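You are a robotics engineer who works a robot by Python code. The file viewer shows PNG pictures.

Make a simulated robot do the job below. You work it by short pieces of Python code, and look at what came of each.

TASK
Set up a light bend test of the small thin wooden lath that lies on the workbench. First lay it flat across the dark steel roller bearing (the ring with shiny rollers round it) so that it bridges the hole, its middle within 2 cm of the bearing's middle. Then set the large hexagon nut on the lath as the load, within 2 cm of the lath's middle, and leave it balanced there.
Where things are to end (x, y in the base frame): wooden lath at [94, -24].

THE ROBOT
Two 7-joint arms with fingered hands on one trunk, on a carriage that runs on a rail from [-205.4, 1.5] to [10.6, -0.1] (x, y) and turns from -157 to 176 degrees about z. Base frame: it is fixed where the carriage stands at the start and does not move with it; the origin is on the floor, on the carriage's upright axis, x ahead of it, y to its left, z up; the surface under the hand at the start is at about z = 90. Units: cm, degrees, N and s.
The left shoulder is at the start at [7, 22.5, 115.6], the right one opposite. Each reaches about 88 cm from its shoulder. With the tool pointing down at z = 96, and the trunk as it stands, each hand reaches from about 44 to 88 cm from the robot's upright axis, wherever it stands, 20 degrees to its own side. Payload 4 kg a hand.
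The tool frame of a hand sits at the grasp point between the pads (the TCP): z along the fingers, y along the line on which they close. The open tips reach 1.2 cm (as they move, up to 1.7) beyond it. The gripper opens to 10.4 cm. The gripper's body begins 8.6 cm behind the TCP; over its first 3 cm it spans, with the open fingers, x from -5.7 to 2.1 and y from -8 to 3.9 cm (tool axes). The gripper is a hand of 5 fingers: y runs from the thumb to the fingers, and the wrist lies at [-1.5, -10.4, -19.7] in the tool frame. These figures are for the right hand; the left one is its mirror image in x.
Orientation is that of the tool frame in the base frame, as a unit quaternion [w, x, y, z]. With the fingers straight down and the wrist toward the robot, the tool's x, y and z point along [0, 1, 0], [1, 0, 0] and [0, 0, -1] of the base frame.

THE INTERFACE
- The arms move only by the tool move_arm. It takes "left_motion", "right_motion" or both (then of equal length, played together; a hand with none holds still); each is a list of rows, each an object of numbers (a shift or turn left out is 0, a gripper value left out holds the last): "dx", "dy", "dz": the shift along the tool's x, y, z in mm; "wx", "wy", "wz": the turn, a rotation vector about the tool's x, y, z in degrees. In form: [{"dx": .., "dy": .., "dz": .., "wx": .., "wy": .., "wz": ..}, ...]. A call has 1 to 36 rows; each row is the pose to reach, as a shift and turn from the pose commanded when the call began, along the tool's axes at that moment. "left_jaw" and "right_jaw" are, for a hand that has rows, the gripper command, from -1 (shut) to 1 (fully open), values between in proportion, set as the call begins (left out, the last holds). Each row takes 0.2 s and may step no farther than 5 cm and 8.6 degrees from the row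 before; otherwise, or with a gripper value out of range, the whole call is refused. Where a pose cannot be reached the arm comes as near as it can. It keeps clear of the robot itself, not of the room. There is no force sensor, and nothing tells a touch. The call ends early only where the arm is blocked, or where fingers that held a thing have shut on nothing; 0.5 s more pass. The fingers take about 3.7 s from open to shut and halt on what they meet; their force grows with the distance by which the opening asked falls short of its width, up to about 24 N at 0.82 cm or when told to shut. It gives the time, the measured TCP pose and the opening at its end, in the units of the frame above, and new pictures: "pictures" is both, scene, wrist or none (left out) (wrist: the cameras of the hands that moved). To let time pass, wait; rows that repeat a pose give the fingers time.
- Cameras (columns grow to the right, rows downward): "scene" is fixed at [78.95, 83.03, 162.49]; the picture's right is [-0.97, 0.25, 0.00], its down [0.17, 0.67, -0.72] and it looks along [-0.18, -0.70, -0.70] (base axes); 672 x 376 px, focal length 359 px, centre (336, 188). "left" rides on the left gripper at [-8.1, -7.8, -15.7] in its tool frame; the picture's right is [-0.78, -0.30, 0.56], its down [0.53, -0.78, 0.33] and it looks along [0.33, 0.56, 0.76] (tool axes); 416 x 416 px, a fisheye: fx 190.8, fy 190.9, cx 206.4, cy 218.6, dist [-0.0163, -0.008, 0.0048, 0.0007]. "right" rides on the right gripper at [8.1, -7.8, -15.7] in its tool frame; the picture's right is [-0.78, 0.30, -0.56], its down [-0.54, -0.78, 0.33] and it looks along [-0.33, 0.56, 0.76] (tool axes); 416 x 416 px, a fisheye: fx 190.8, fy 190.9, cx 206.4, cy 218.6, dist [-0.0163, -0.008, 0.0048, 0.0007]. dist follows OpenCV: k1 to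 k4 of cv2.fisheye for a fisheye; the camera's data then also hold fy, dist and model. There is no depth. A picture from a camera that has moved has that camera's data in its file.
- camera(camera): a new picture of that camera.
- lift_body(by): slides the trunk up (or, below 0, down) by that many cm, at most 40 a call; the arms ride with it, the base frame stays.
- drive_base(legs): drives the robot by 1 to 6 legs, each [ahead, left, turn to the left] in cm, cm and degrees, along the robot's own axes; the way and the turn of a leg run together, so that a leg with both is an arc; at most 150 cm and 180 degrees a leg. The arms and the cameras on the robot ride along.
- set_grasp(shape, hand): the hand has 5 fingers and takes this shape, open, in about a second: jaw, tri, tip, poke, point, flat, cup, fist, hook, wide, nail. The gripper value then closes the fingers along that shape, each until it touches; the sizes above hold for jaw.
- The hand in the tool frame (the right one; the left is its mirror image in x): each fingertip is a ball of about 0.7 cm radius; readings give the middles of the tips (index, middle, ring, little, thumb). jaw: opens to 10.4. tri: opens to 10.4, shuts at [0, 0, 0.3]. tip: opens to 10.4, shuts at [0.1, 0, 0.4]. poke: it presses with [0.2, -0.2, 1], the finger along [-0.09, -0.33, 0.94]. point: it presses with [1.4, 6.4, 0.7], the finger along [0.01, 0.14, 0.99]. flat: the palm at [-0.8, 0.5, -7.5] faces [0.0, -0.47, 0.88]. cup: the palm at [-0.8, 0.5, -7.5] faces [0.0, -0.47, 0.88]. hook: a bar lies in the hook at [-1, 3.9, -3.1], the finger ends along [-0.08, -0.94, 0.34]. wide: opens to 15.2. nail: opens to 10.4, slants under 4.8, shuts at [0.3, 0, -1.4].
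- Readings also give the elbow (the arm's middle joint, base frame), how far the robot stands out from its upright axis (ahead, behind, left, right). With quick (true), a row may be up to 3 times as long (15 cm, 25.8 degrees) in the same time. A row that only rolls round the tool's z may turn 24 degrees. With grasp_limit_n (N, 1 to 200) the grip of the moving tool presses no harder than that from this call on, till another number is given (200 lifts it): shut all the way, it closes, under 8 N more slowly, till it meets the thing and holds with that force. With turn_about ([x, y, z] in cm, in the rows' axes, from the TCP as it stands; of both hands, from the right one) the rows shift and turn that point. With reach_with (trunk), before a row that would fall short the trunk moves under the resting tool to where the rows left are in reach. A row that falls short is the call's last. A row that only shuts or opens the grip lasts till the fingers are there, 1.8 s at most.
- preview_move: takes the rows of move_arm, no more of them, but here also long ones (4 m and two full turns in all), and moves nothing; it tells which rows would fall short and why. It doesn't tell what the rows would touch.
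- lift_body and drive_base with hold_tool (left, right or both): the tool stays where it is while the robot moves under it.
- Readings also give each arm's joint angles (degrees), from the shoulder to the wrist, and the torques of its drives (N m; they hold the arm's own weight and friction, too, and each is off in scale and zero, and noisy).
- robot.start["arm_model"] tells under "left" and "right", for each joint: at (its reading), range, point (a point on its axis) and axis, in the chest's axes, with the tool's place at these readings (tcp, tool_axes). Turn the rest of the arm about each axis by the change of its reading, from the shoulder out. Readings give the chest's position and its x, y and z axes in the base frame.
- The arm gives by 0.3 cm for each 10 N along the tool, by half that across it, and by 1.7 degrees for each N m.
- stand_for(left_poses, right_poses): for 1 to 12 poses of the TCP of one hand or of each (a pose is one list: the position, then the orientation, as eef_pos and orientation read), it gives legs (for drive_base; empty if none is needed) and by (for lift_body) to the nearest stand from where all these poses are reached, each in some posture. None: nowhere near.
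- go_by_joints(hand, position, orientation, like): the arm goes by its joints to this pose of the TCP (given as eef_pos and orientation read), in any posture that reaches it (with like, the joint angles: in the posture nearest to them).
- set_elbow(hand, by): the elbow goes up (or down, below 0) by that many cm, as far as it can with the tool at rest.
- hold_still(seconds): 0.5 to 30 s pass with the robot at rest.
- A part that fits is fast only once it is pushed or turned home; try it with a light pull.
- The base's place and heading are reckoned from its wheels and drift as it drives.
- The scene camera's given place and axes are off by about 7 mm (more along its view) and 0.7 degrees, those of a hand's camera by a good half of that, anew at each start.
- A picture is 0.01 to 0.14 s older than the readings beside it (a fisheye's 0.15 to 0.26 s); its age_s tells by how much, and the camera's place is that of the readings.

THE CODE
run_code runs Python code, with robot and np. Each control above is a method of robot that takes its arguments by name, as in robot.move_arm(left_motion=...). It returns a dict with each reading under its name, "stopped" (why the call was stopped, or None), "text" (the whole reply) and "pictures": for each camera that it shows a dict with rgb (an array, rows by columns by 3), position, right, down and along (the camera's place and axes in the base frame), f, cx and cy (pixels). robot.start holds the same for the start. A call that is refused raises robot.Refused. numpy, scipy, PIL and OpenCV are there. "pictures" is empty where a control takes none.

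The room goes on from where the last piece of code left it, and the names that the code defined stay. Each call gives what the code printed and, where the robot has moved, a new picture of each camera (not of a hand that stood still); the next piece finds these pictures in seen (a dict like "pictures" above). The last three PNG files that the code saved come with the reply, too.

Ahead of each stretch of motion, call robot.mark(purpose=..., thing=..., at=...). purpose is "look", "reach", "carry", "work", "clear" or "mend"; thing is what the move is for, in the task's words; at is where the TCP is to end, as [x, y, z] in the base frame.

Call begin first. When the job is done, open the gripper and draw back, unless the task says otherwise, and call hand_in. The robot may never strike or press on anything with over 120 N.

Request:
begin()

```text
The code runs in /workdir/runs/start0.
time: 0.0
left_eef_pos: [46.4, 39.25, 120.24]
left_orientation: [0.0, 0.707, 0.708, 0.0]
left_opening: 10.36
left_shape: jaw
left_fingertips: [[-0.55, 5.82, 0.3], [1.15, 5.94, 0.42], [2.72, 5.95, 0.04], [4.28, 5.72, -1.88], [-0.09, -5.87, 0.24]]
left_joint angles: [75.2, 63.8, -20.4, 108.1, 75.5, -115.2, 28.0]
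left_joint torques: [9.92, 3.17, 4.52, -0.14, -0.34, 0.65, 0.0]
left_elbow: [22.61, 52.72, 113.47]
right_eef_pos: [62.47, 0.11, 119.64]
right_orientation: [0.001, 0.707, 0.707, 0.0]
right_opening: 10.37
right_shape: jaw
right_fingertips: [[0.5, 5.81, 0.28], [-1.09, 5.88, 0.4], [-2.86, 5.95, 0.02], [-4.33, 5.67, -1.87], [-0.02, -5.91, 0.2]]
right_joint angles: [113.0, 13.0, -82.4, 74.2, -104.3, 90.4, -119.8]
right_joint torques: [18.65, 2.09, 6.09, -1.76, -0.52, -0.32, 0.19]
right_elbow: [37.85, -28.27, 128.8]
trunk travel left (down, up): [-65.1, 28.9]
robot x, y, heading: [-0.11, -0.02, -0.3]
stands out: [70.1, 227.5, 60.5, 35.3]
chest position: [-0.08, -0.03, 115.63]
chest axes: [[1.0, 0.0, 0.0], [0.0, 1.0, 0.0], [0.0, 0.0, 1.0]]
at 0 s; pictures: scene, right, left
```

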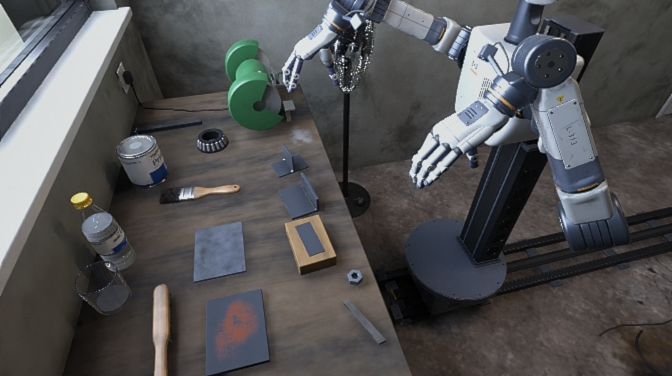

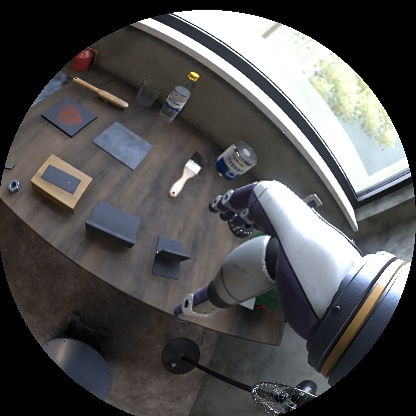

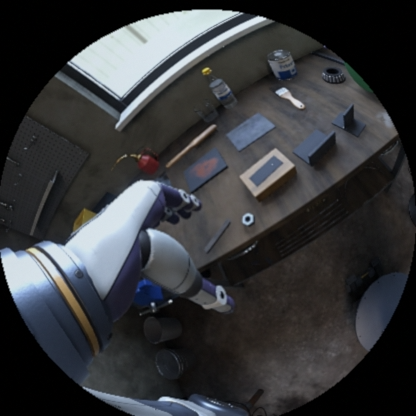

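```python
import numpy as np, cv2
from PIL import Image
S=robot.start
print(S.keys())
P=S['pictures']
for k,v in P.items():
    print(k,{a:(b if a!='rgb' else b.shape) for a,b in v.items()})
def crop(pic,x0,y0,x1,y1,s,name):
    im=Image.fromarray(pic['rgb'][y0:y1,x0:x1]).resize(((x1-x0)*s,(y1-y0)*s),Image.BICUBIC); im.save(name)
crop(P['scene'],40,20,440,376,3,'a.png')
crop(P['left'],130,30,416,280,4,'b.png')
crop(P['right'],0,30,300,330,4,'c.png')
print(S['arm_model'])
```

```text
dict_keys(['stopped', 'text', 'time', 'left_eef_pos', 'left_orientation', 'left_opening', 'left_shape', 'left_fingertips', 'left_joint angles', 'left_joint torques', 'left_elbow', 'right_eef_pos', 'right_orientation', 'right_opening', 'right_shape', 'right_fingertips', 'right_joint angles', 'right_joint torques', 'right_elbow', 'trunk travel left (down, up)', 'robot x, y, heading', 'stands out', 'chest position', 'chest axes', 'pictures', 'arm_model'])
scene {'position': array([ 78.95,  83.03, 162.49]), 'right': array([-0.9694,  0.2456,  0.    ]), 'down': array([ 0.1709,  0.6746, -0.7181]), 'along': array([-0.1764, -0.6961, -0.6959]), 'f': 358.9, 'cx': 336.0, 'cy': 188.0, 'age_s': 0.068, 'rgb': (376, 672, 3)}
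right {'position': array([ 54.66,   8.11, 135.15]), 'right': array([ 0.296 , -0.7762,  0.5566]), 'down': array([-0.776 , -0.5353, -0.3337]), 'along': array([ 0.557 , -0.3331, -0.7609]), 'f': 190.8, 'cx': 206.4, 'cy': 218.6, 'fy': 190.9, 'dist': array([-0.0163, -0.008 ,  0.0048,  0.0007]), 'model': 'fisheye', 'age_s': 0.225, 'rgb': (416, 416, 3)}
left {'position': array([ 38.68,  31.09, 136.01]), 'right': array([-0.2961, -0.7765, -0.5563]), 'down': array([-0.777 ,  0.5346, -0.3325]), 'along': array([ 0.5554,  0.3337, -0.7616]), 'f': 190.8, 'cx': 206.4, 'cy': 218.6, 'fy': 190.9, 'dist': array([-0.0163, -0.008 ,  0.0048,  0.0007]), 'model': 'fisheye', 'age_s': 0.192, 'rgb': (416, 416, 3)}
{'left': {'at': [75.21, 63.81, -20.39, 108.07, 75.54, -115.17, 27.97], 'range': [[-66.0, 170.0], [-23.0, 147.0], [-147.0, 147.0], [2.0, 144.0], [-164.0, 164.0], [-115.0, 115.0], [-172.0, 172.0]], 'point': [[7.0, 15.5, 0.0], [7.0, 22.5, 0.0], [11.35, 31.65, -1.15], [22.59, 52.7, -2.18], [27.65, 49.97, 6.53], [35.97, 40.73, 24.38], [39.28, 40.73, 19.99]], 'axis': [[0.0, -1.0, 0.0], [0.2553, 0.0, 0.9669], [-0.4267, -0.8974, 0.1126], [0.7243, -0.4136, -0.5516], [-0.3825, 0.4246, -0.8207], [-0.3747, -0.8831, -0.2823], [-0.6018, 0.0, 0.7987]], 'slides': [False, False, False, False, False, False, False], 'tcp': [46.42, 39.23, 4.66], 'tool_axes': [[0.0001, 1.0, 0.0], [1.0, -0.0001, 0.0], [0.0, 0.0, -1.0]]}, 'right': {'at': [112.95, 13.02, -82.41, 74.21, -104.33, 90.36, -119.78], 'range': [[-66.0, 170.0], [-23.0, 147.0], [-147.0, 147.0], [2.0, 144.0], [-164.0, 164.0], [-115.0, 115.0], [-172.0, 172.0]], 'point': [[7.0, -15.5, 0.0], [7.0, -22.5, 0.0], [16.15, -24.8, 3.88], [37.81, -28.23, 13.34], [43.47, -20.3, 17.07], [52.01, -1.42, 23.69], [55.32, -1.41, 19.3]], 'axis': [[0.0, -1.0, 0.0], [0.39, 0.0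, -0.9208], [0.8971, -0.2254, 0.38], [-0.414, -0.1287, 0.9011], [0.3925, 0.868, 0.3043], [-0.6934, 0.4966, -0.5222], [0.6018, 0.0005, -0.7986]], 'slides': [False, False, False, False, False, False, False], 'tcp': [62.45, 0.1, 3.97], 'tool_axes': [[-0.0004, 1.0, 0.0004], [1.0, 0.0004, 0.0], [0.0, 0.0004, -1.0]]}}
at 0 s; pictures: a.png, b.png, c.png
```

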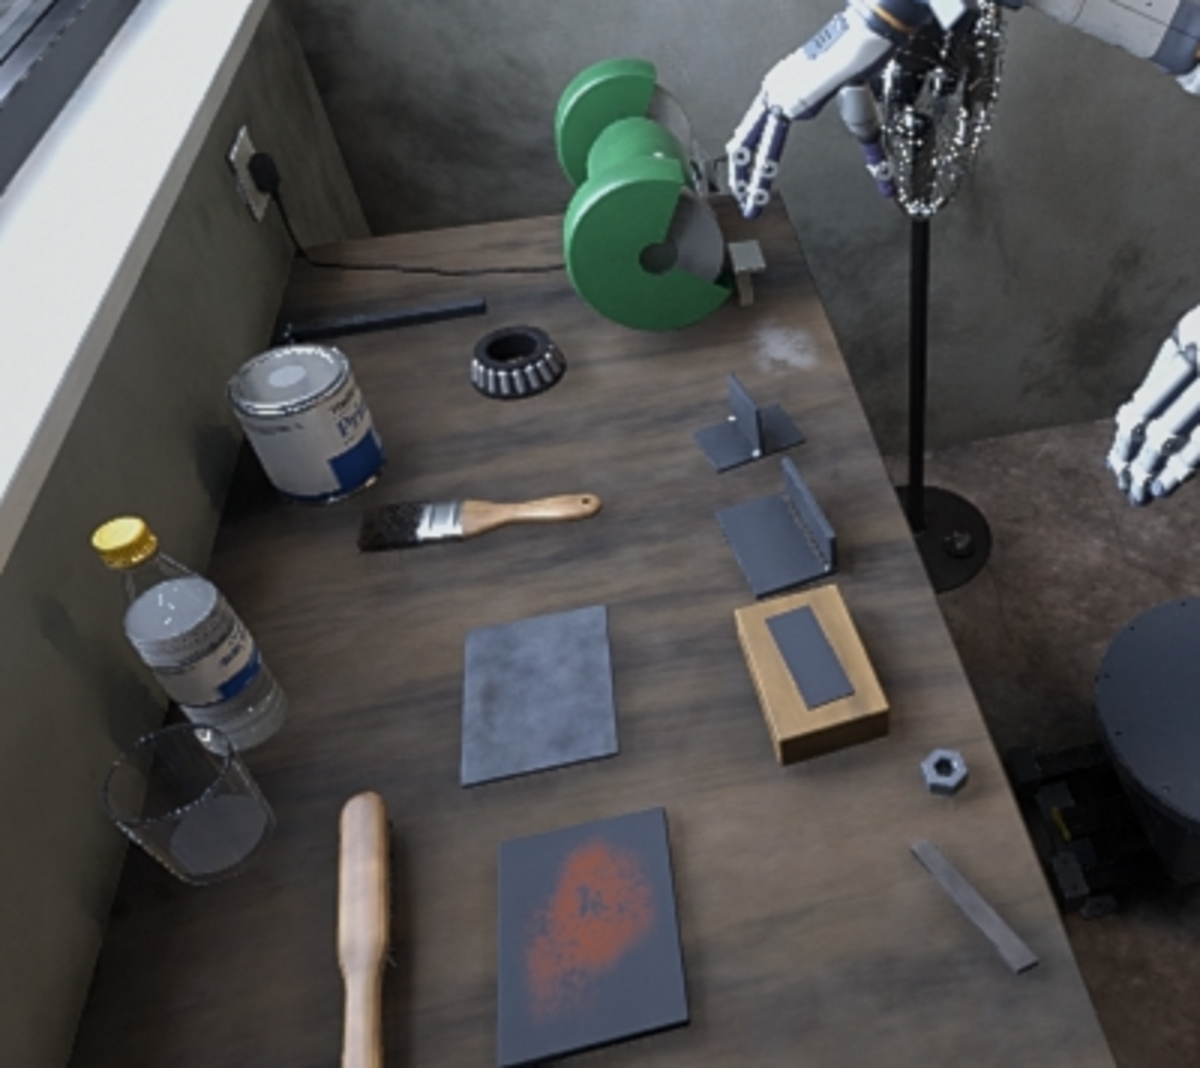

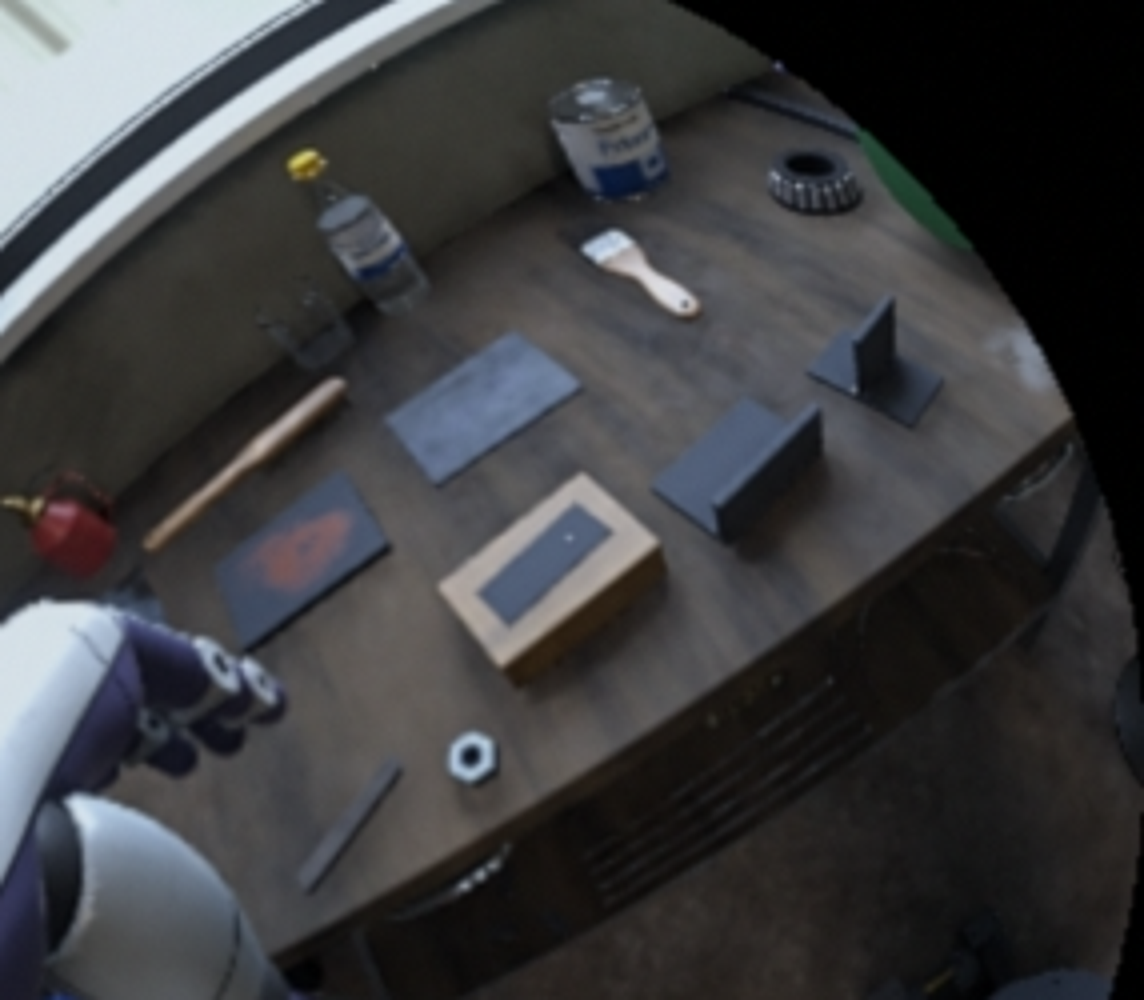

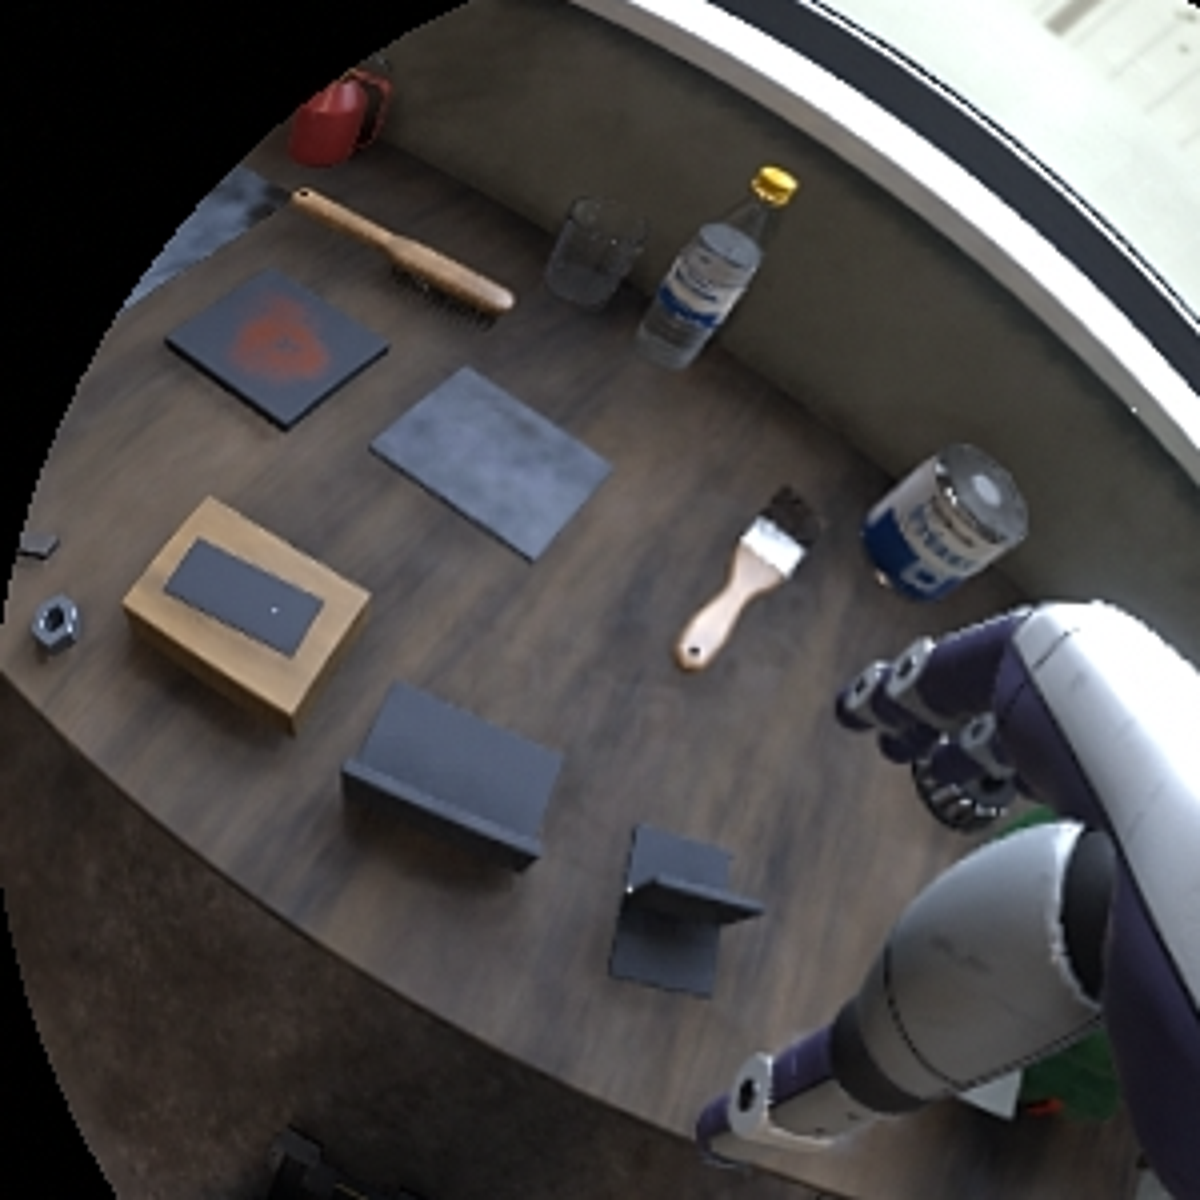

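```python
def ray(pic,u,v):
    if pic.get('model')=='fisheye':
        K=np.array([[pic['f'],0,pic['cx']],[0,pic['fy'],pic['cy']],[0,0,1.]])
        xd=(u-pic['cx'])/pic['f']; yd=(v-pic['cy'])/pic['fy']; td=np.hypot(xd,yd); k=pic['dist']; t=td
        for i in range(20):
            t=td/(1+k[0]*t**2+k[1]*t**4+k[2]*t**6+k[3]*t**8)
        d=np.array([np.sin(t)*xd/td,np.sin(t)*yd/td,np.cos(t)])
    else:
        d=np.array([(u-pic['cx'])/pic['f'],(v-pic['cy'])/pic['f'],1.])
    w=d[0]*np.array(pic['right'])+d[1]*np.array(pic['down'])+d[2]*np.array(pic['along'])
    return np.array(pic['position'],float),w/np.linalg.norm(w)
def onz(pic,u,v,z):
    o,d=ray(pic,u,v); return o+d*(z-o[2])/d[2]
def proj(pic,p):
    q=np.array(p,float)-pic['position']; x,y,z=q@pic['right'],q@pic['down'],q@pic['along']
    if pic.get('model')=='fisheye':
        r=np.hypot(x,y); t=np.arctan2(r,z); k=pic['dist']; td=t*(1+k[0]*t**2+k[1]*t**4+k[2]*t**6+k[3]*t**8)
        return np.stack([pic['cx']+pic['f']*td*x/r,pic['cy']+pic['fy']*td*y/r],-1)
    return np.stack([pic['cx']+pic['f']*x/z,pic['cy']+pic['f']*y/z],-1)
def tri(*obs):
    A=np.zeros((3,3));b=np.zeros(3);R=[ray(*o) for o in obs]
    for o,d in R:
        M=np.eye(3)-np.outer(d,d);A+=M;b+=M@o
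    p=np.linalg.solve(A,b)
    return p.round(2),[round(float(np.linalg.norm(np.cross(p-o,d))),2) for o,d in R]
def ortho(pic,x0,x1,y0,y1,z,res=20,name=None,grid=1):
    # picture: up = +x, right = -y
    xs=np.arange(x1,x0,-1/res); ys=np.arange(y1,y0,-1/res)
    X,Y=np.meshgrid(xs,ys,indexing='ij')
    uv=proj(pic,np.stack([X,Y,np.full_like(X,z)],-1)).astype(np.float32)
    im=cv2.remap(pic['rgb'],uv[...,0],uv[...,1],cv2.INTER_CUBIC)
    im=np.clip((im/255.)**0.7*255,0,255).astype(np.uint8)
    if grid:
        for x in np.arange(np.ceil(x0),x1,grid):
            for y in np.arange(np.ceil(y0),y1,grid):
                cv2.circle(im,(int(round((y1-y)*res)),int(round((x1-x)*res))),1,(255,255,0),-1)
        for x in np.arange(np.ceil(x0),x1,grid*2): cv2.putText(im,'%g'%x,(0,int((x1-x)*res)+4),0,0.4,(0,255,255),1)
        for y in np.arange(np.ceil(y0),y1,grid*2): cv2.putText(im,'%g'%y,(int((y1-y)*res)-8,10),0,0.4,(0,255,255),1)
    if name: Image.fromarray(im).save(name)
    return im
sc,L,R=P['scene'],P['left'],P['right']
def A(x,y): return (sc,40+(x+.5)/3-.5,20+(y+.5)/3-.5)
def B(x,y): return (L,130+(x+.5)/4-.5,30+(y+.5)/4-.5)
def C(x,y): return (R,(x+.5)/3-.5,30+(y+.5)/3-.5)
print('nut',tri(A(944,768),B(472,757),C(53,620)))
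print('plate',tri(A(461,783),B(386,417),C(467,366)))
print('plate',tri(A(618,752),B(438,485),C(370,447)))
print('plate',tri(A(605,605),B(582,383),C(533,558)))
print('plate',tri(A(466,631),B(517,331),C(612,467)))
print('brush hole',tri(A(586,502),B(686,305),C(692,651)))
print('lath end',tri(A(919,845),B(392,764),C(52,546)))
print('lath end',tri(A(1027,966),B(304,886)))
print('bearing',tri(A(512,346),B(809,166)))
crop(sc,325,255,405,355,10,'a.png')
crop(sc,120,105,240,165,9,'b.png')
crop(L,195,205,265,265,14,'c.png')
```

```text
nut (array([60.24, 36.53, 86.83]), [2.83, 5.88, 7.9])
plate (array([105.14,  23.31,  82.51]), [3.92, 7.82, 9.09])
plate (array([90.64, 24.58, 81.83]), [2.22, 7.35, 7.59])
plate (array([90.35,  5.09, 82.37]), [3.56, 8.68, 10.26])
plate (array([104.47,   3.93,  83.05]), [5.03, 9.15, 12.09])
brush hole (array([88.68, -9.51, 86.98]), [6.22, 9.43, 14.54])
lath end (array([64.42, 42.27, 85.31]), [2.11, 5.96, 7.35])
lath end (array([62.57, 55.6 , 89.58]), [0.2, 0.2])
bearing (array([ 95.75, -24.32,  91.56]), [0.74, 0.74])
at 0 s; pictures: a.png, b.png, c.png
```

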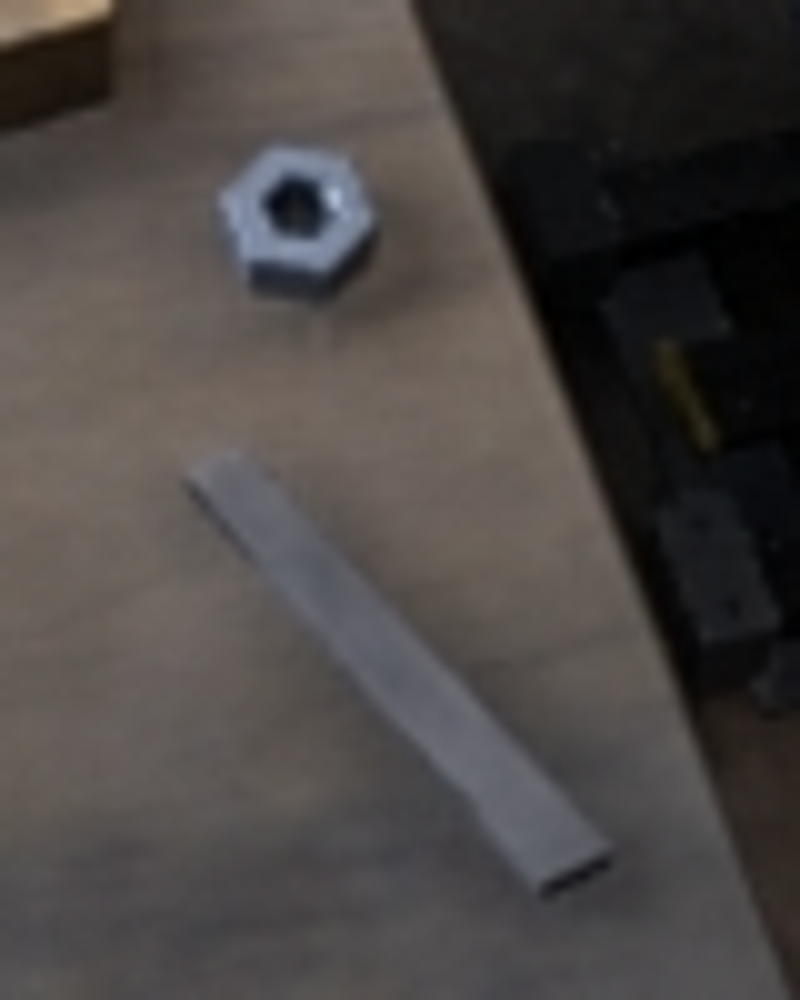

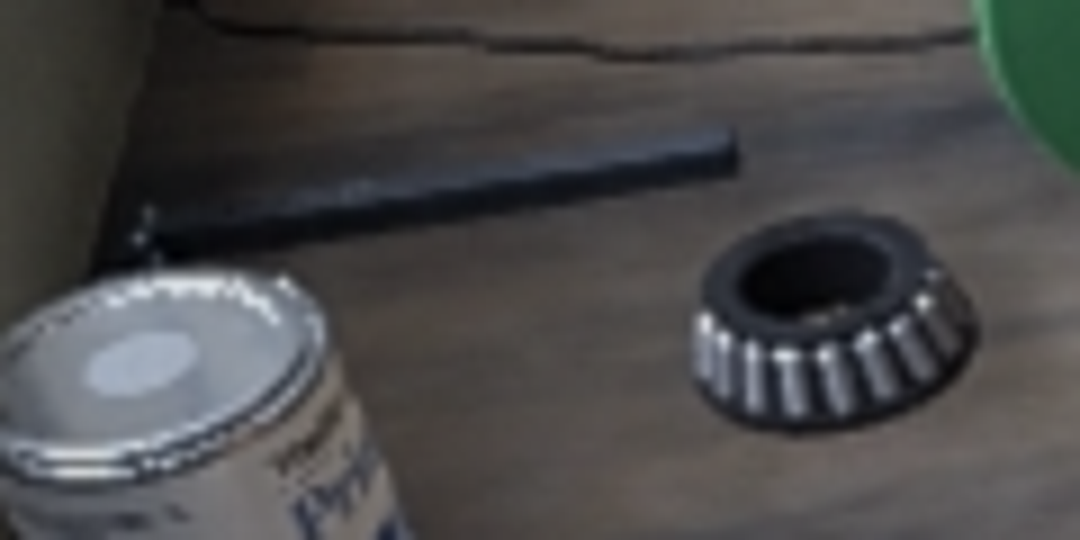

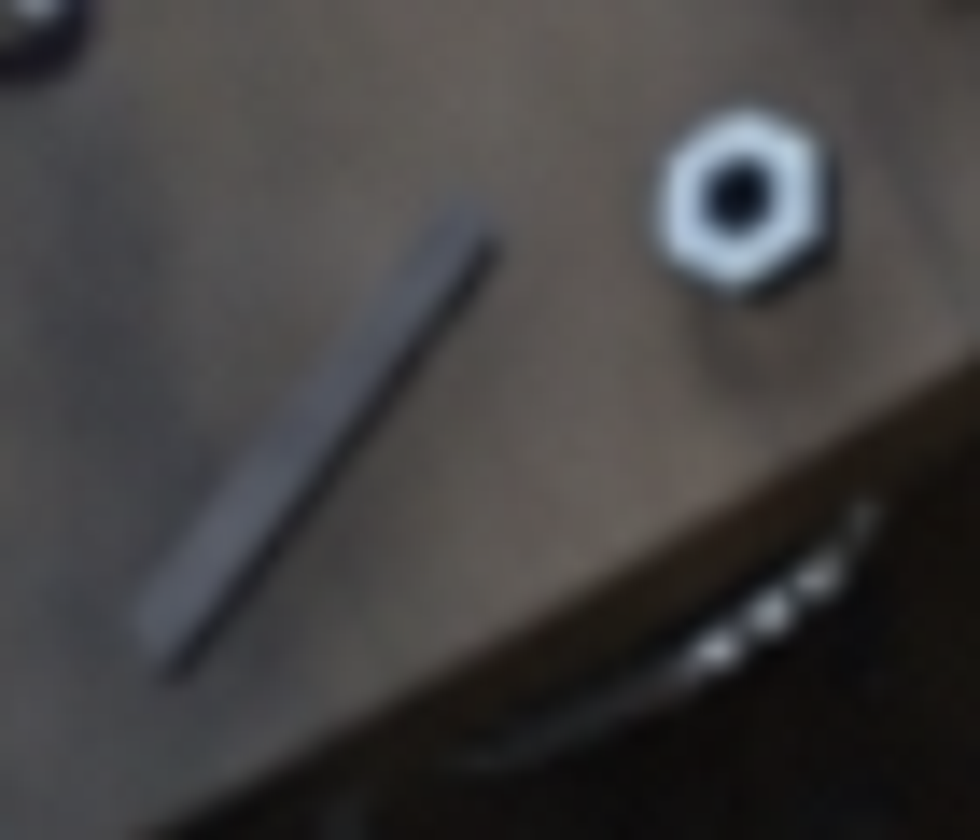

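```python
def C(x,y): return (R,(x+.5)/4-.5,30+(y+.5)/4-.5)
obs={'nut':(A(944,768),B(472,757),C(53,620)),
'p1':(A(461,783),B(386,417),C(467,366)),'p2':(A(618,752),B(438,485),C(370,447)),'p3':(A(605,605),B(582,383),C(533,558)),'p4':(A(466,631),B(517,331),C(612,467)),
'brush':(A(586,502),B(686,305),C(692,651)),
'r1':(A(499,842),B(343,472),C(389,346)),'r2':(A(664,808),B(390,541),C(285,424)),'r3':(A(688,1019),B(244,646),C(165,340)),
'b1':(A(735,610),B(583,472),C(371,596)),'b2':(A(835,586),B(662,541),C(292,714)),'b3':(A(888,708),B(507,668),C(122,603)),'b4':(A(778,742),B(439,585),C(210,497)),
's1':(A(766,619),B(577,503),C(325,602)),'s2':(A(808,605),B(613,532),C(292,658)),'s3':(A(854,693),B(508,627),C(163,589)),'s4':(A(809,707),B(477,593),C(199,537)),
't1':(A(694,433),B(809,371),C(637,825)),'t2':(A(804,438),B(943,378),C(712,995)),
'lathA':(A(919,845),B(392,764),C(52,546)),'lathB':(A(1027,966),B(304,886)),'bear':(A(512,346),B(809,166)),'cap':(A(121,533),B(305,160),C(777,180)),'can':(A(286,376),B(594,98),C(986,489))}
for k,o in obs.items(): print(k,*tri(*o))
a=ortho(sc,54,74,30,60,90.3,20); b=ortho(L,54,74,30,60,90.3,20)
Image.fromarray(np.vstack([a,b])).save('a.png')
a=ortho(sc,84,104,-34,-14,93,20); b=ortho(L,84,104,-34,-14,93,20);c=ortho(R,84,104,-34,-14,93,20)
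Image.fromarray(np.hstack([a,b,c])).save('b.png')
ortho(sc,45,130,-70,70,90,8,'c.png',grid=5);
```

```text
nut [63.28 39.92 90.57] [0.5, 0.64, 0.9]
p1 [100.13  31.11  89.69] [0.63, 0.86, 0.25]
p2 [88.1  31.19 89.35] [0.47, 0.8, 0.4]
p3 [88.21 15.13 89.29] [0.65, 0.95, 0.35]
p4 [100.27  15.08  89.14] [0.62, 0.85, 0.27]
brush [89.22  1.42 89.5 ] [0.62, 0.78, 0.2]
r1 [96.94 37.53 90.09] [0.31, 0.61, 0.35]
r2 [84.95 37.54 90.23] [0.52, 0.96, 0.56]
r3 [84.89 53.47 90.56] [0.45, 1.01, 0.77]
b1 [76.87 21.59 92.39] [0.43, 0.79, 0.59]
b2 [67.87 20.81 92.26] [0.54, 0.87, 0.73]
b3 [66.49 34.77 92.62] [0.51, 0.76, 0.81]
b4 [75.62 35.68 92.65] [0.43, 0.84, 0.67]
s1 [74.48 23.61 92.78] [0.39, 0.71, 0.56]
s2 [70.58 22.96 92.66] [0.44, 0.69, 0.76]
s3 [68.84 33.03 92.96] [0.45, 0.7, 0.79]
s4 [72.69 33.57 93.17] [0.39, 0.71, 0.64]
t1 [75.89 -1.54 90.47] [2.46, 0.87, 1.66]
t2 [ 67.25 -10.11  86.61] [3.55, 2.45, 1.27]
lathA [66.87 45.36 89.8 ] [0.32, 0.49, 0.7]
lathB [62.57 55.6  89.58] [0.2, 0.2]
bear [ 95.75 -24.32  91.56] [0.74, 0.74]
cap [117.14  19.92 110.84] [0.91, 0.79, 0.43]
can [114.94 -12.14 100.42] [1.18, 0.66, 0.64]
at 0 s; pictures: a.png, b.png, c.png
```

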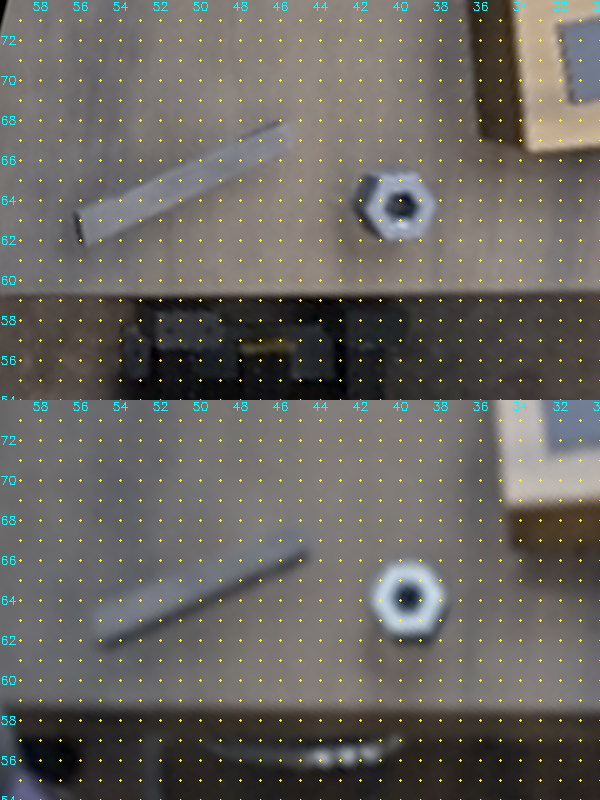

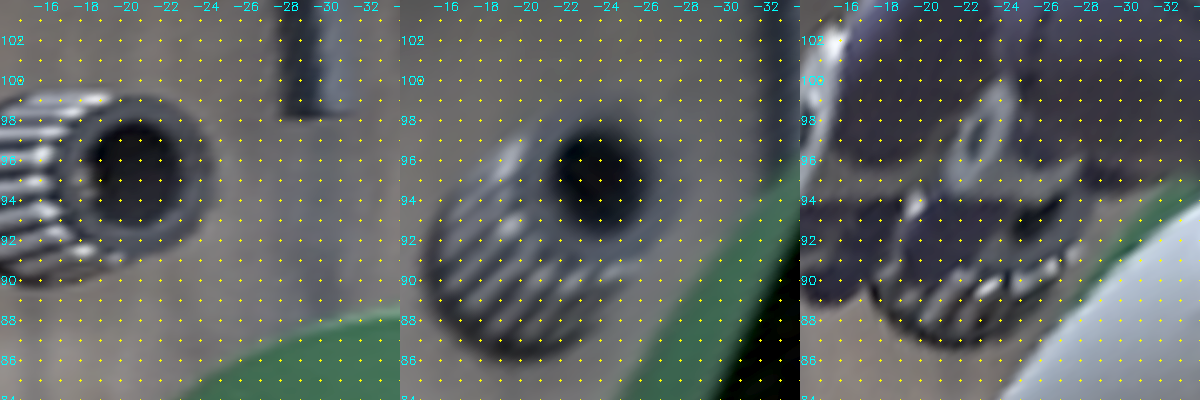

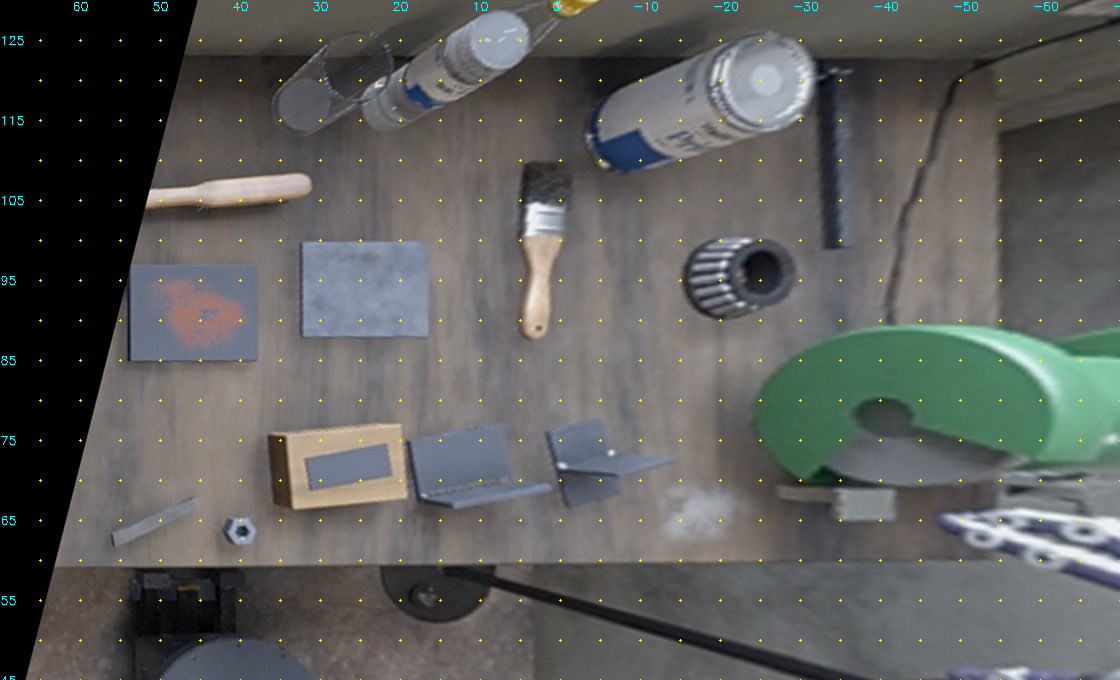

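```python
def avg(cam,n=6):
    ps=[robot.camera(camera=cam)['pictures'][cam] for i in range(n)]
    p=dict(ps[-1]); st=np.stack([q['rgb'].astype(float) for q in ps]); p['rgb']=st.mean(0).round().astype(np.uint8); p['sd']=st.std(0).mean()
    return p
sc0,L0,R0=avg('scene'),avg('left'),avg('right')
print(sc0['sd'],L0['sd'],R0['sd'],L0['position'],L['position'])
def cropg(pic,x0,y0,x1,y1,s,name=None,g=0.65,step=10,pts=None):
    im=cv2.resize(pic['rgb'][y0:y1,x0:x1],None,fx=s,fy=s,interpolation=cv2.INTER_CUBIC)
    im=np.ascontiguousarray(np.clip((im/255.)**g*255,0,255).astype(np.uint8))
    if step:
        for x in range(-(-x0//step)*step,x1,step):
            X=int((x-x0+.5)*s); cv2.putText(im,str(x),(X-10,10),0,0.35,(0,255,255),1)
            for y in range(-(-y0//step)*step,y1,step): cv2.circle(im,(X,int((y-y0+.5)*s)),1,(255,255,0),-1)
        for y in range(-(-y0//step)*step,y1,step): cv2.putText(im,str(y),(0,int((y-y0+.5)*s)+4),0,0.35,(0,255,255),1)
    if pts is not None:
        for u,v in pts: cv2.circle(im,(int((u-x0+.5)*s),int((v-y0+.5)*s)),2,(255,0,0),-1)
    if name: Image.fromarray(im).save(name)
    return im
cropg(sc0,190,0,390,160,6,'a.png')
cropg(R0,160,190,340,416,5,'b.png')
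cropg(L0,300,40,400,140,9,'c.png');
```

```text
0.6635824591149094 2.230102225439215 3.8819872306500733 [ 38.68  31.09 136.01] [ 38.68  31.09 136.01]
at 0 s; pictures: a.png, b.png, c.png
```

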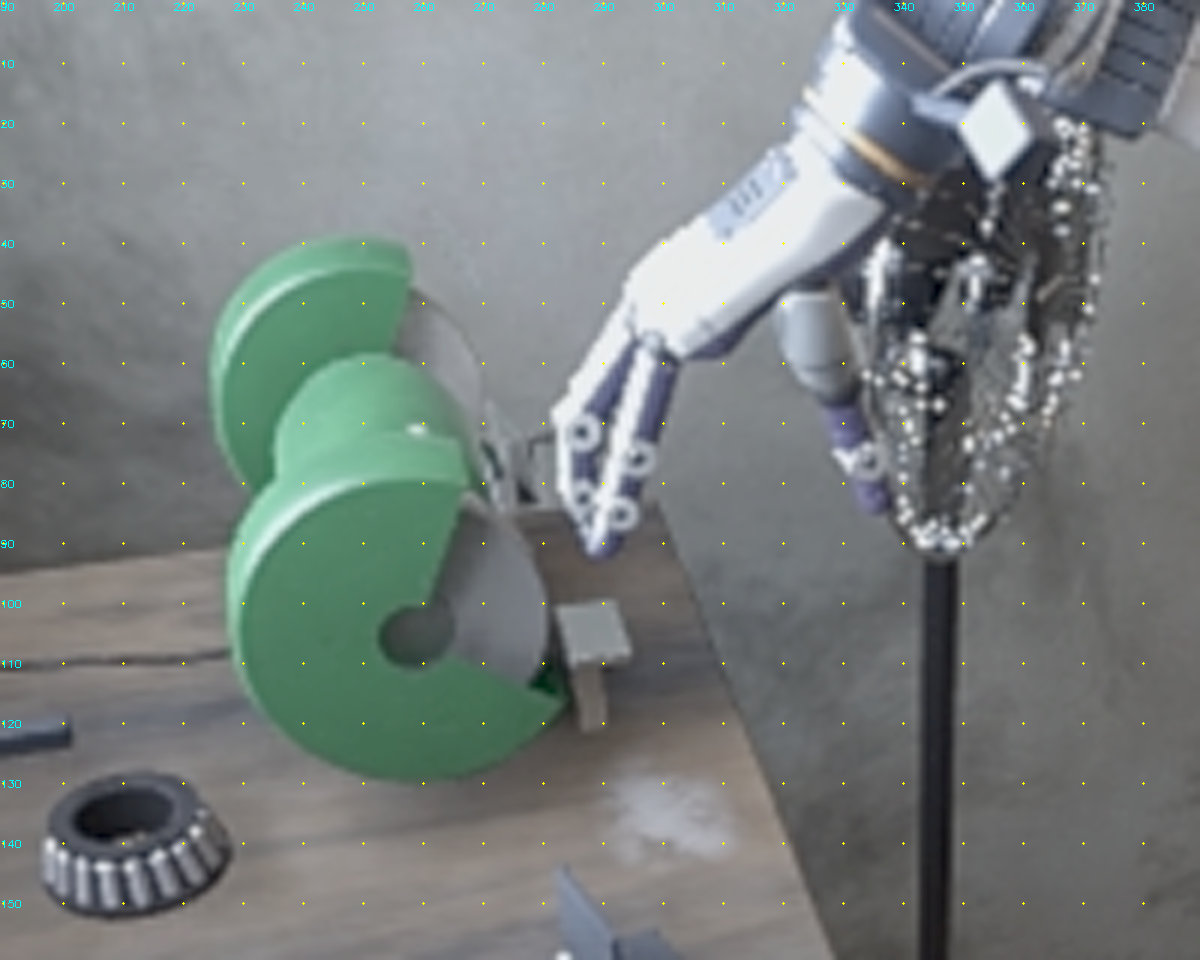

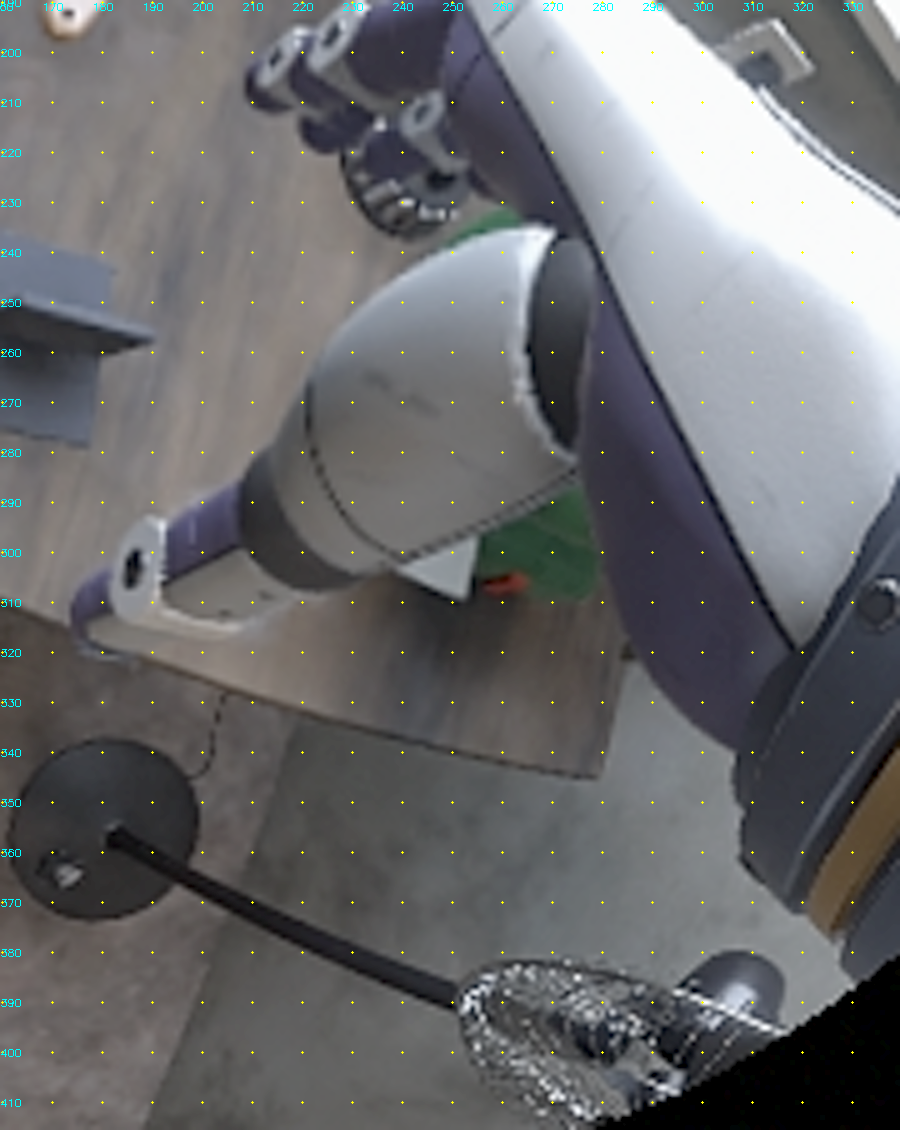

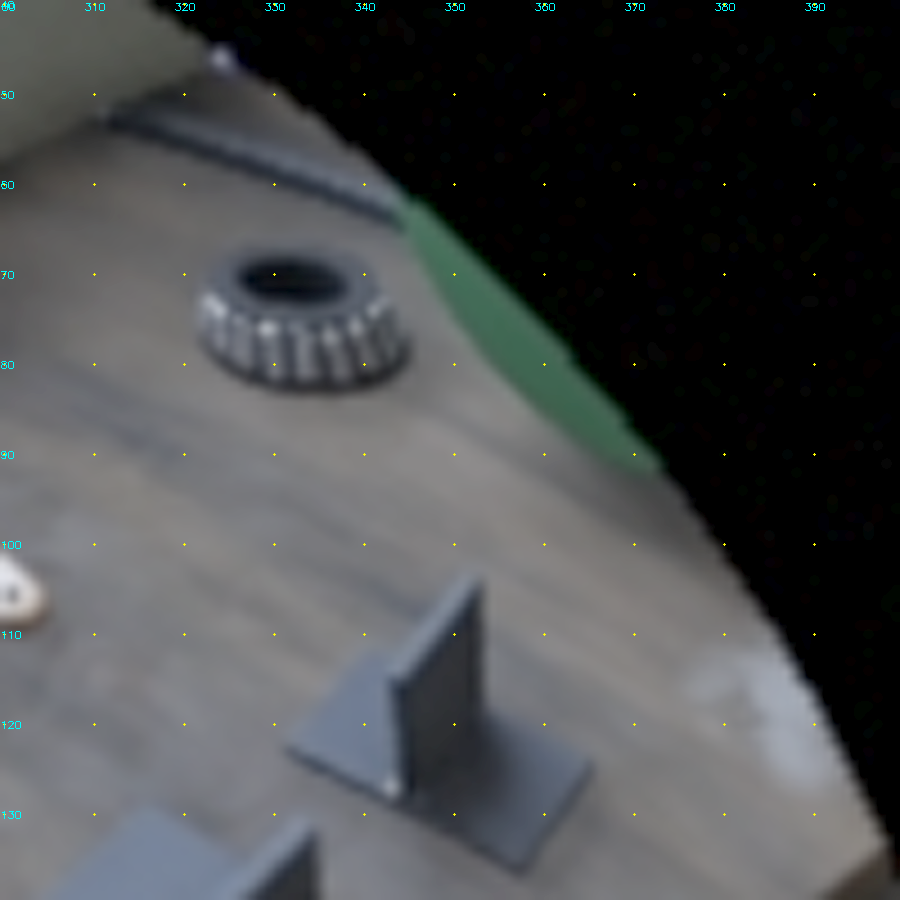

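```python
from scipy.optimize import least_squares
from scipy.spatial.transform import Rotation as Rot
def adj(pic,p):
    M=np.stack([pic['right'],pic['down'],pic['along']],1)
    M2=M@Rot.from_rotvec(np.radians(p[3:6])).as_matrix()
    q=dict(pic); q['position']=np.array(pic['position'])+M@p[:3]; q['right'],q['down'],q['along']=M2.T
    return q
obs['t1']=(A(718,470),B(809,371),C(637,825)); obs['t2']=(A(804,438),B(912,422),C(609,974))
obs['t3']=((sc,283.5,144.5),(L,352,103.7),(R,190,257.3))
obs['corner']=((sc,300,83.5),(R,279,345))
obs['fanbase']=((sc,359.5,201),(R,173,364.5))
obs['bear']=((sc,210.2,135.3),(L,332,70.7))
del obs['lathA']
names=list(obs); idx={id(sc):0,id(L):1,id(R):2}
def res(x):
    cams=[adj(c,x[6*i:6*i+6]) for i,c in enumerate((sc,L,R))]; pts=x[18:].reshape(-1,3); r=[]
    for n,p in zip(names,pts):
        for c,u,v in obs[n]: r+=list((proj(cams[idx[id(c)]],p)-[u,v])/0.4)
    r+=list(x[:6]/[.4,.4,.7,.4,.4,.4])+list(x[6:12]/.25)+list(x[12:18]/.25)
    D=dict(zip(names,pts))
    for g in ('p','r','b','s'):
        z=np.array([D[g+str(i)][2] for i in (1,2,3,4)]); r+=list((z-z.mean())/0.05)
    r+=list((D['bear'][:2]-[94,-24])/0.5)
    return np.array(r)
x0=np.r_[np.zeros(18),np.concatenate([tri(*obs[n])[0] for n in names])]
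o=least_squares(res,x0,loss='soft_l1'); print(o.cost,o.x[:18].reshape(3,6).round(2))
for n,p in zip(names,o.x[18:].reshape(-1,3)): print(n,p.round(2))
cS,cL,cR=o.x[:6],o.x[6:12],o.x[12:18]
sa,La,Ra=adj(sc0,cS),adj(L0,cL),adj(R0,cR)
print('fan bottom',tri((sa,346,92),(Ra,251,391)),'hub',tri((sa,352,46),(Ra,292,405)),'pole foot',tri((sa,346,195),(Ra,182.5,356.5)))
print('rest',tri((sa,292,99.5),(Ra,252.5,309)))
# guard circle
gs=[(227.5,100),(231,115),(240,125.5),(256,129.5),(270,127),(283,118)]
gl=[(344.5,64),(350,74),(358,83),(371,92)]
gr=[(249,238.5),(261,231)]
for y0 in (-20,-22,-24,-26):
    print(y0)
    for c,l in ((sa,gs+[(259,105.5),(255,79),(258,72)]),(La,gl),(Ra,gr)):
        out=[]
        for u,v in l:
            oo,d=ray(c,u,v); p=oo+d*(y0-oo[1])/d[1]; out.append(p[[0,2]].round(1).tolist())
        print('  ',out)
```

```text
Traceback (most recent call last):
  File "code5", line 27, in <module>
    o=least_squares(res,x0,loss='soft_l1'); print(o.cost,o.x[:18].reshape(3,6).round(2))
  File "code5", line 23, in res
    z=np.array([D[g+str(i)][2] for i in (1,2,3,4)]); r+=list((z-z.mean())/0.05)
                ~^^^^^^^^^^
KeyError: 'r4'
at 0 s; pictures: none, as the robot has not moved
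```

```python
def res(x):
    cams=[adj(c,x[6*i:6*i+6]) for i,c in enumerate((sc,L,R))]; pts=x[18:].reshape(-1,3); r=[]
    for n,p in zip(names,pts):
        for c,u,v in obs[n]: r+=list((proj(cams[idx[id(c)]],p)-[u,v])/0.4)
    r+=list(x[:6]/[.4,.4,.7,.4,.4,.4])+list(x[6:12]/.25)+list(x[12:18]/.25)
    D=dict(zip(names,pts))
    for g in ('p','r','b','s'):
        z=np.array([D[g+str(i)][2] for i in (1,2,3,4) if g+str(i) in D]); r+=list((z-z.mean())/0.05)
    r+=list((D['bear'][:2]-[94,-24])/0.5)
    return np.array(r)
o=least_squares(res,x0,loss='soft_l1'); print(o.cost,o.x[:18].reshape(3,6).round(2))
for n,p in zip(names,o.x[18:].reshape(-1,3)): print(n,p.round(2))
cS,cL,cR=o.x[:6],o.x[6:12],o.x[12:18]
sa,La,Ra=adj(sc0,cS),adj(L0,cL),adj(R0,cR)
print('fan bottom',tri((sa,346,92),(Ra,251,391)),'hub',tri((sa,352,46),(Ra,292,405)),'pole foot',tri((sa,346,195),(Ra,182.5,356.5)))
print('rest',tri((sa,292,99.5),(Ra,252.5,309)))
gs=[(227.5,100),(231,115),(240,125.5),(256,129.5),(270,127),(283,118)]
gl=[(344.5,64),(350,74),(358,83),(371,92)]
gr=[(249,238.5),(261,231)]
for y0 in (-20,-22,-24,-26):
    print(y0)
    for c,l in ((sa,gs+[(259,105.5),(255,79),(258,72)]),(La,gl),(Ra,gr)):
        out=[]
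        for u,v in l:
            oo,d=ray(c,u,v); p=oo+d*(y0-oo[1])/d[1]; out.append(p[[0,2]].round(1).tolist())
        print('  ',out)
```

```text
30.70260368919306 [[ 0.17 -0.41 -0.1   0.74  0.37  0.46]
 [ 0.05  0.34 -0.12 -0.01  0.21 -0.13]
 [ 0.09 -0.22  0.81 -0.07 -0.2   0.19]]
nut [62.89 39.25 91.43]
p1 [99.06 30.44 90.57]
p2 [87.12 30.57 90.54]
p3 [87.09 14.87 90.58]
p4 [98.88 14.83 90.56]
brush [87.77  1.7  91.32]
r1 [96.01 36.71 91.04]
r2 [84.18 36.85 91.04]
r3 [84.29 52.68 91.04]
b1 [76.06 21.16 93.57]
b2 [67.25 20.47 93.56]
b3 [66.03 34.2  93.56]
b4 [74.98 35.01 93.55]
s1 [73.74 23.15 93.96]
s2 [69.88 22.53 93.95]
s3 [68.29 32.41 93.95]
s4 [72.11 32.92 93.99]
t1 [74.63 -0.71 90.45]
t2 [65.16 -3.04 90.8 ]
lathB [61.8  54.84 90.46]
bear [ 94.07 -23.64  93.51]
cap [115.93  19.45 111.39]
can [112.95 -11.58 101.78]
t3 [71.48 -8.28 96.39]
corner [ 57.6  -57.59  90.64]
fanbase [ 24.65 -65.59   3.09]
fan bottom (array([ 35.68, -60.28,  82.12]), [0.58, 0.58]) hub (array([ 38.29, -47.23, 108.51]), [0.15, 0.15]) pole foot (array([ 33.83, -66.63,   9.75]), [0.69, 0.69])
rest (array([ 65.13, -27.91, 100.25]), [0.07, 0.07])
-20
   [[85.7, 107.5], [85.7, 102.2], [83.7, 98.0], [79.0, 95.6], [74.3, 95.8], [69.7, 98.5], [76.7, 104.2], [76.6, 113.1], [75.4, 115.2]]
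   [[83.1, 102.0], [81.1, 98.6], [77.8, 96.4], [72.0, 95.7]]
   [[81.9, 101.5], [82.9, 105.6]]
-22
   [[85.9, 106.4], [85.9, 101.0], [83.8, 96.7], [79.0, 94.3], [74.2, 94.5], [69.5, 97.2], [76.7, 103.1], [76.5, 112.1], [75.3, 114.2]]
   [[84.8, 100.7], [82.8, 97.2], [79.3, 94.9], [73.3, 94.2]]
   [[83.8, 99.1], [84.9, 103.5]]
-24
   [[86.0, 105.3], [86.0, 99.8], [83.9, 95.4], [79.0, 93.0], [74.1, 93.2], [69.3, 96.0], [76.6, 101.9], [76.5, 111.2], [75.2, 113.3]]
   [[86.6, 99.4], [84.5, 95.7], [80.8, 93.3], [74.7, 92.6]]
   [[85.7, 96.7], [86.9, 101.4]]
-26
   [[86.1, 104.2], [86.1, 98.7], [84.0, 94.2], [79.0, 91.7], [74.1, 91.9], [69.2, 94.7], [76.6, 100.8], [76.4, 110.2], [75.2, 112.4]]
   [[88.3, 98.0], [86.2, 94.2], [82.4, 91.8], [76.0, 91.0]]
   [[87.7, 94.3], [88.8, 99.3]]
at 0 s; pictures: none, as the robot has not moved
```

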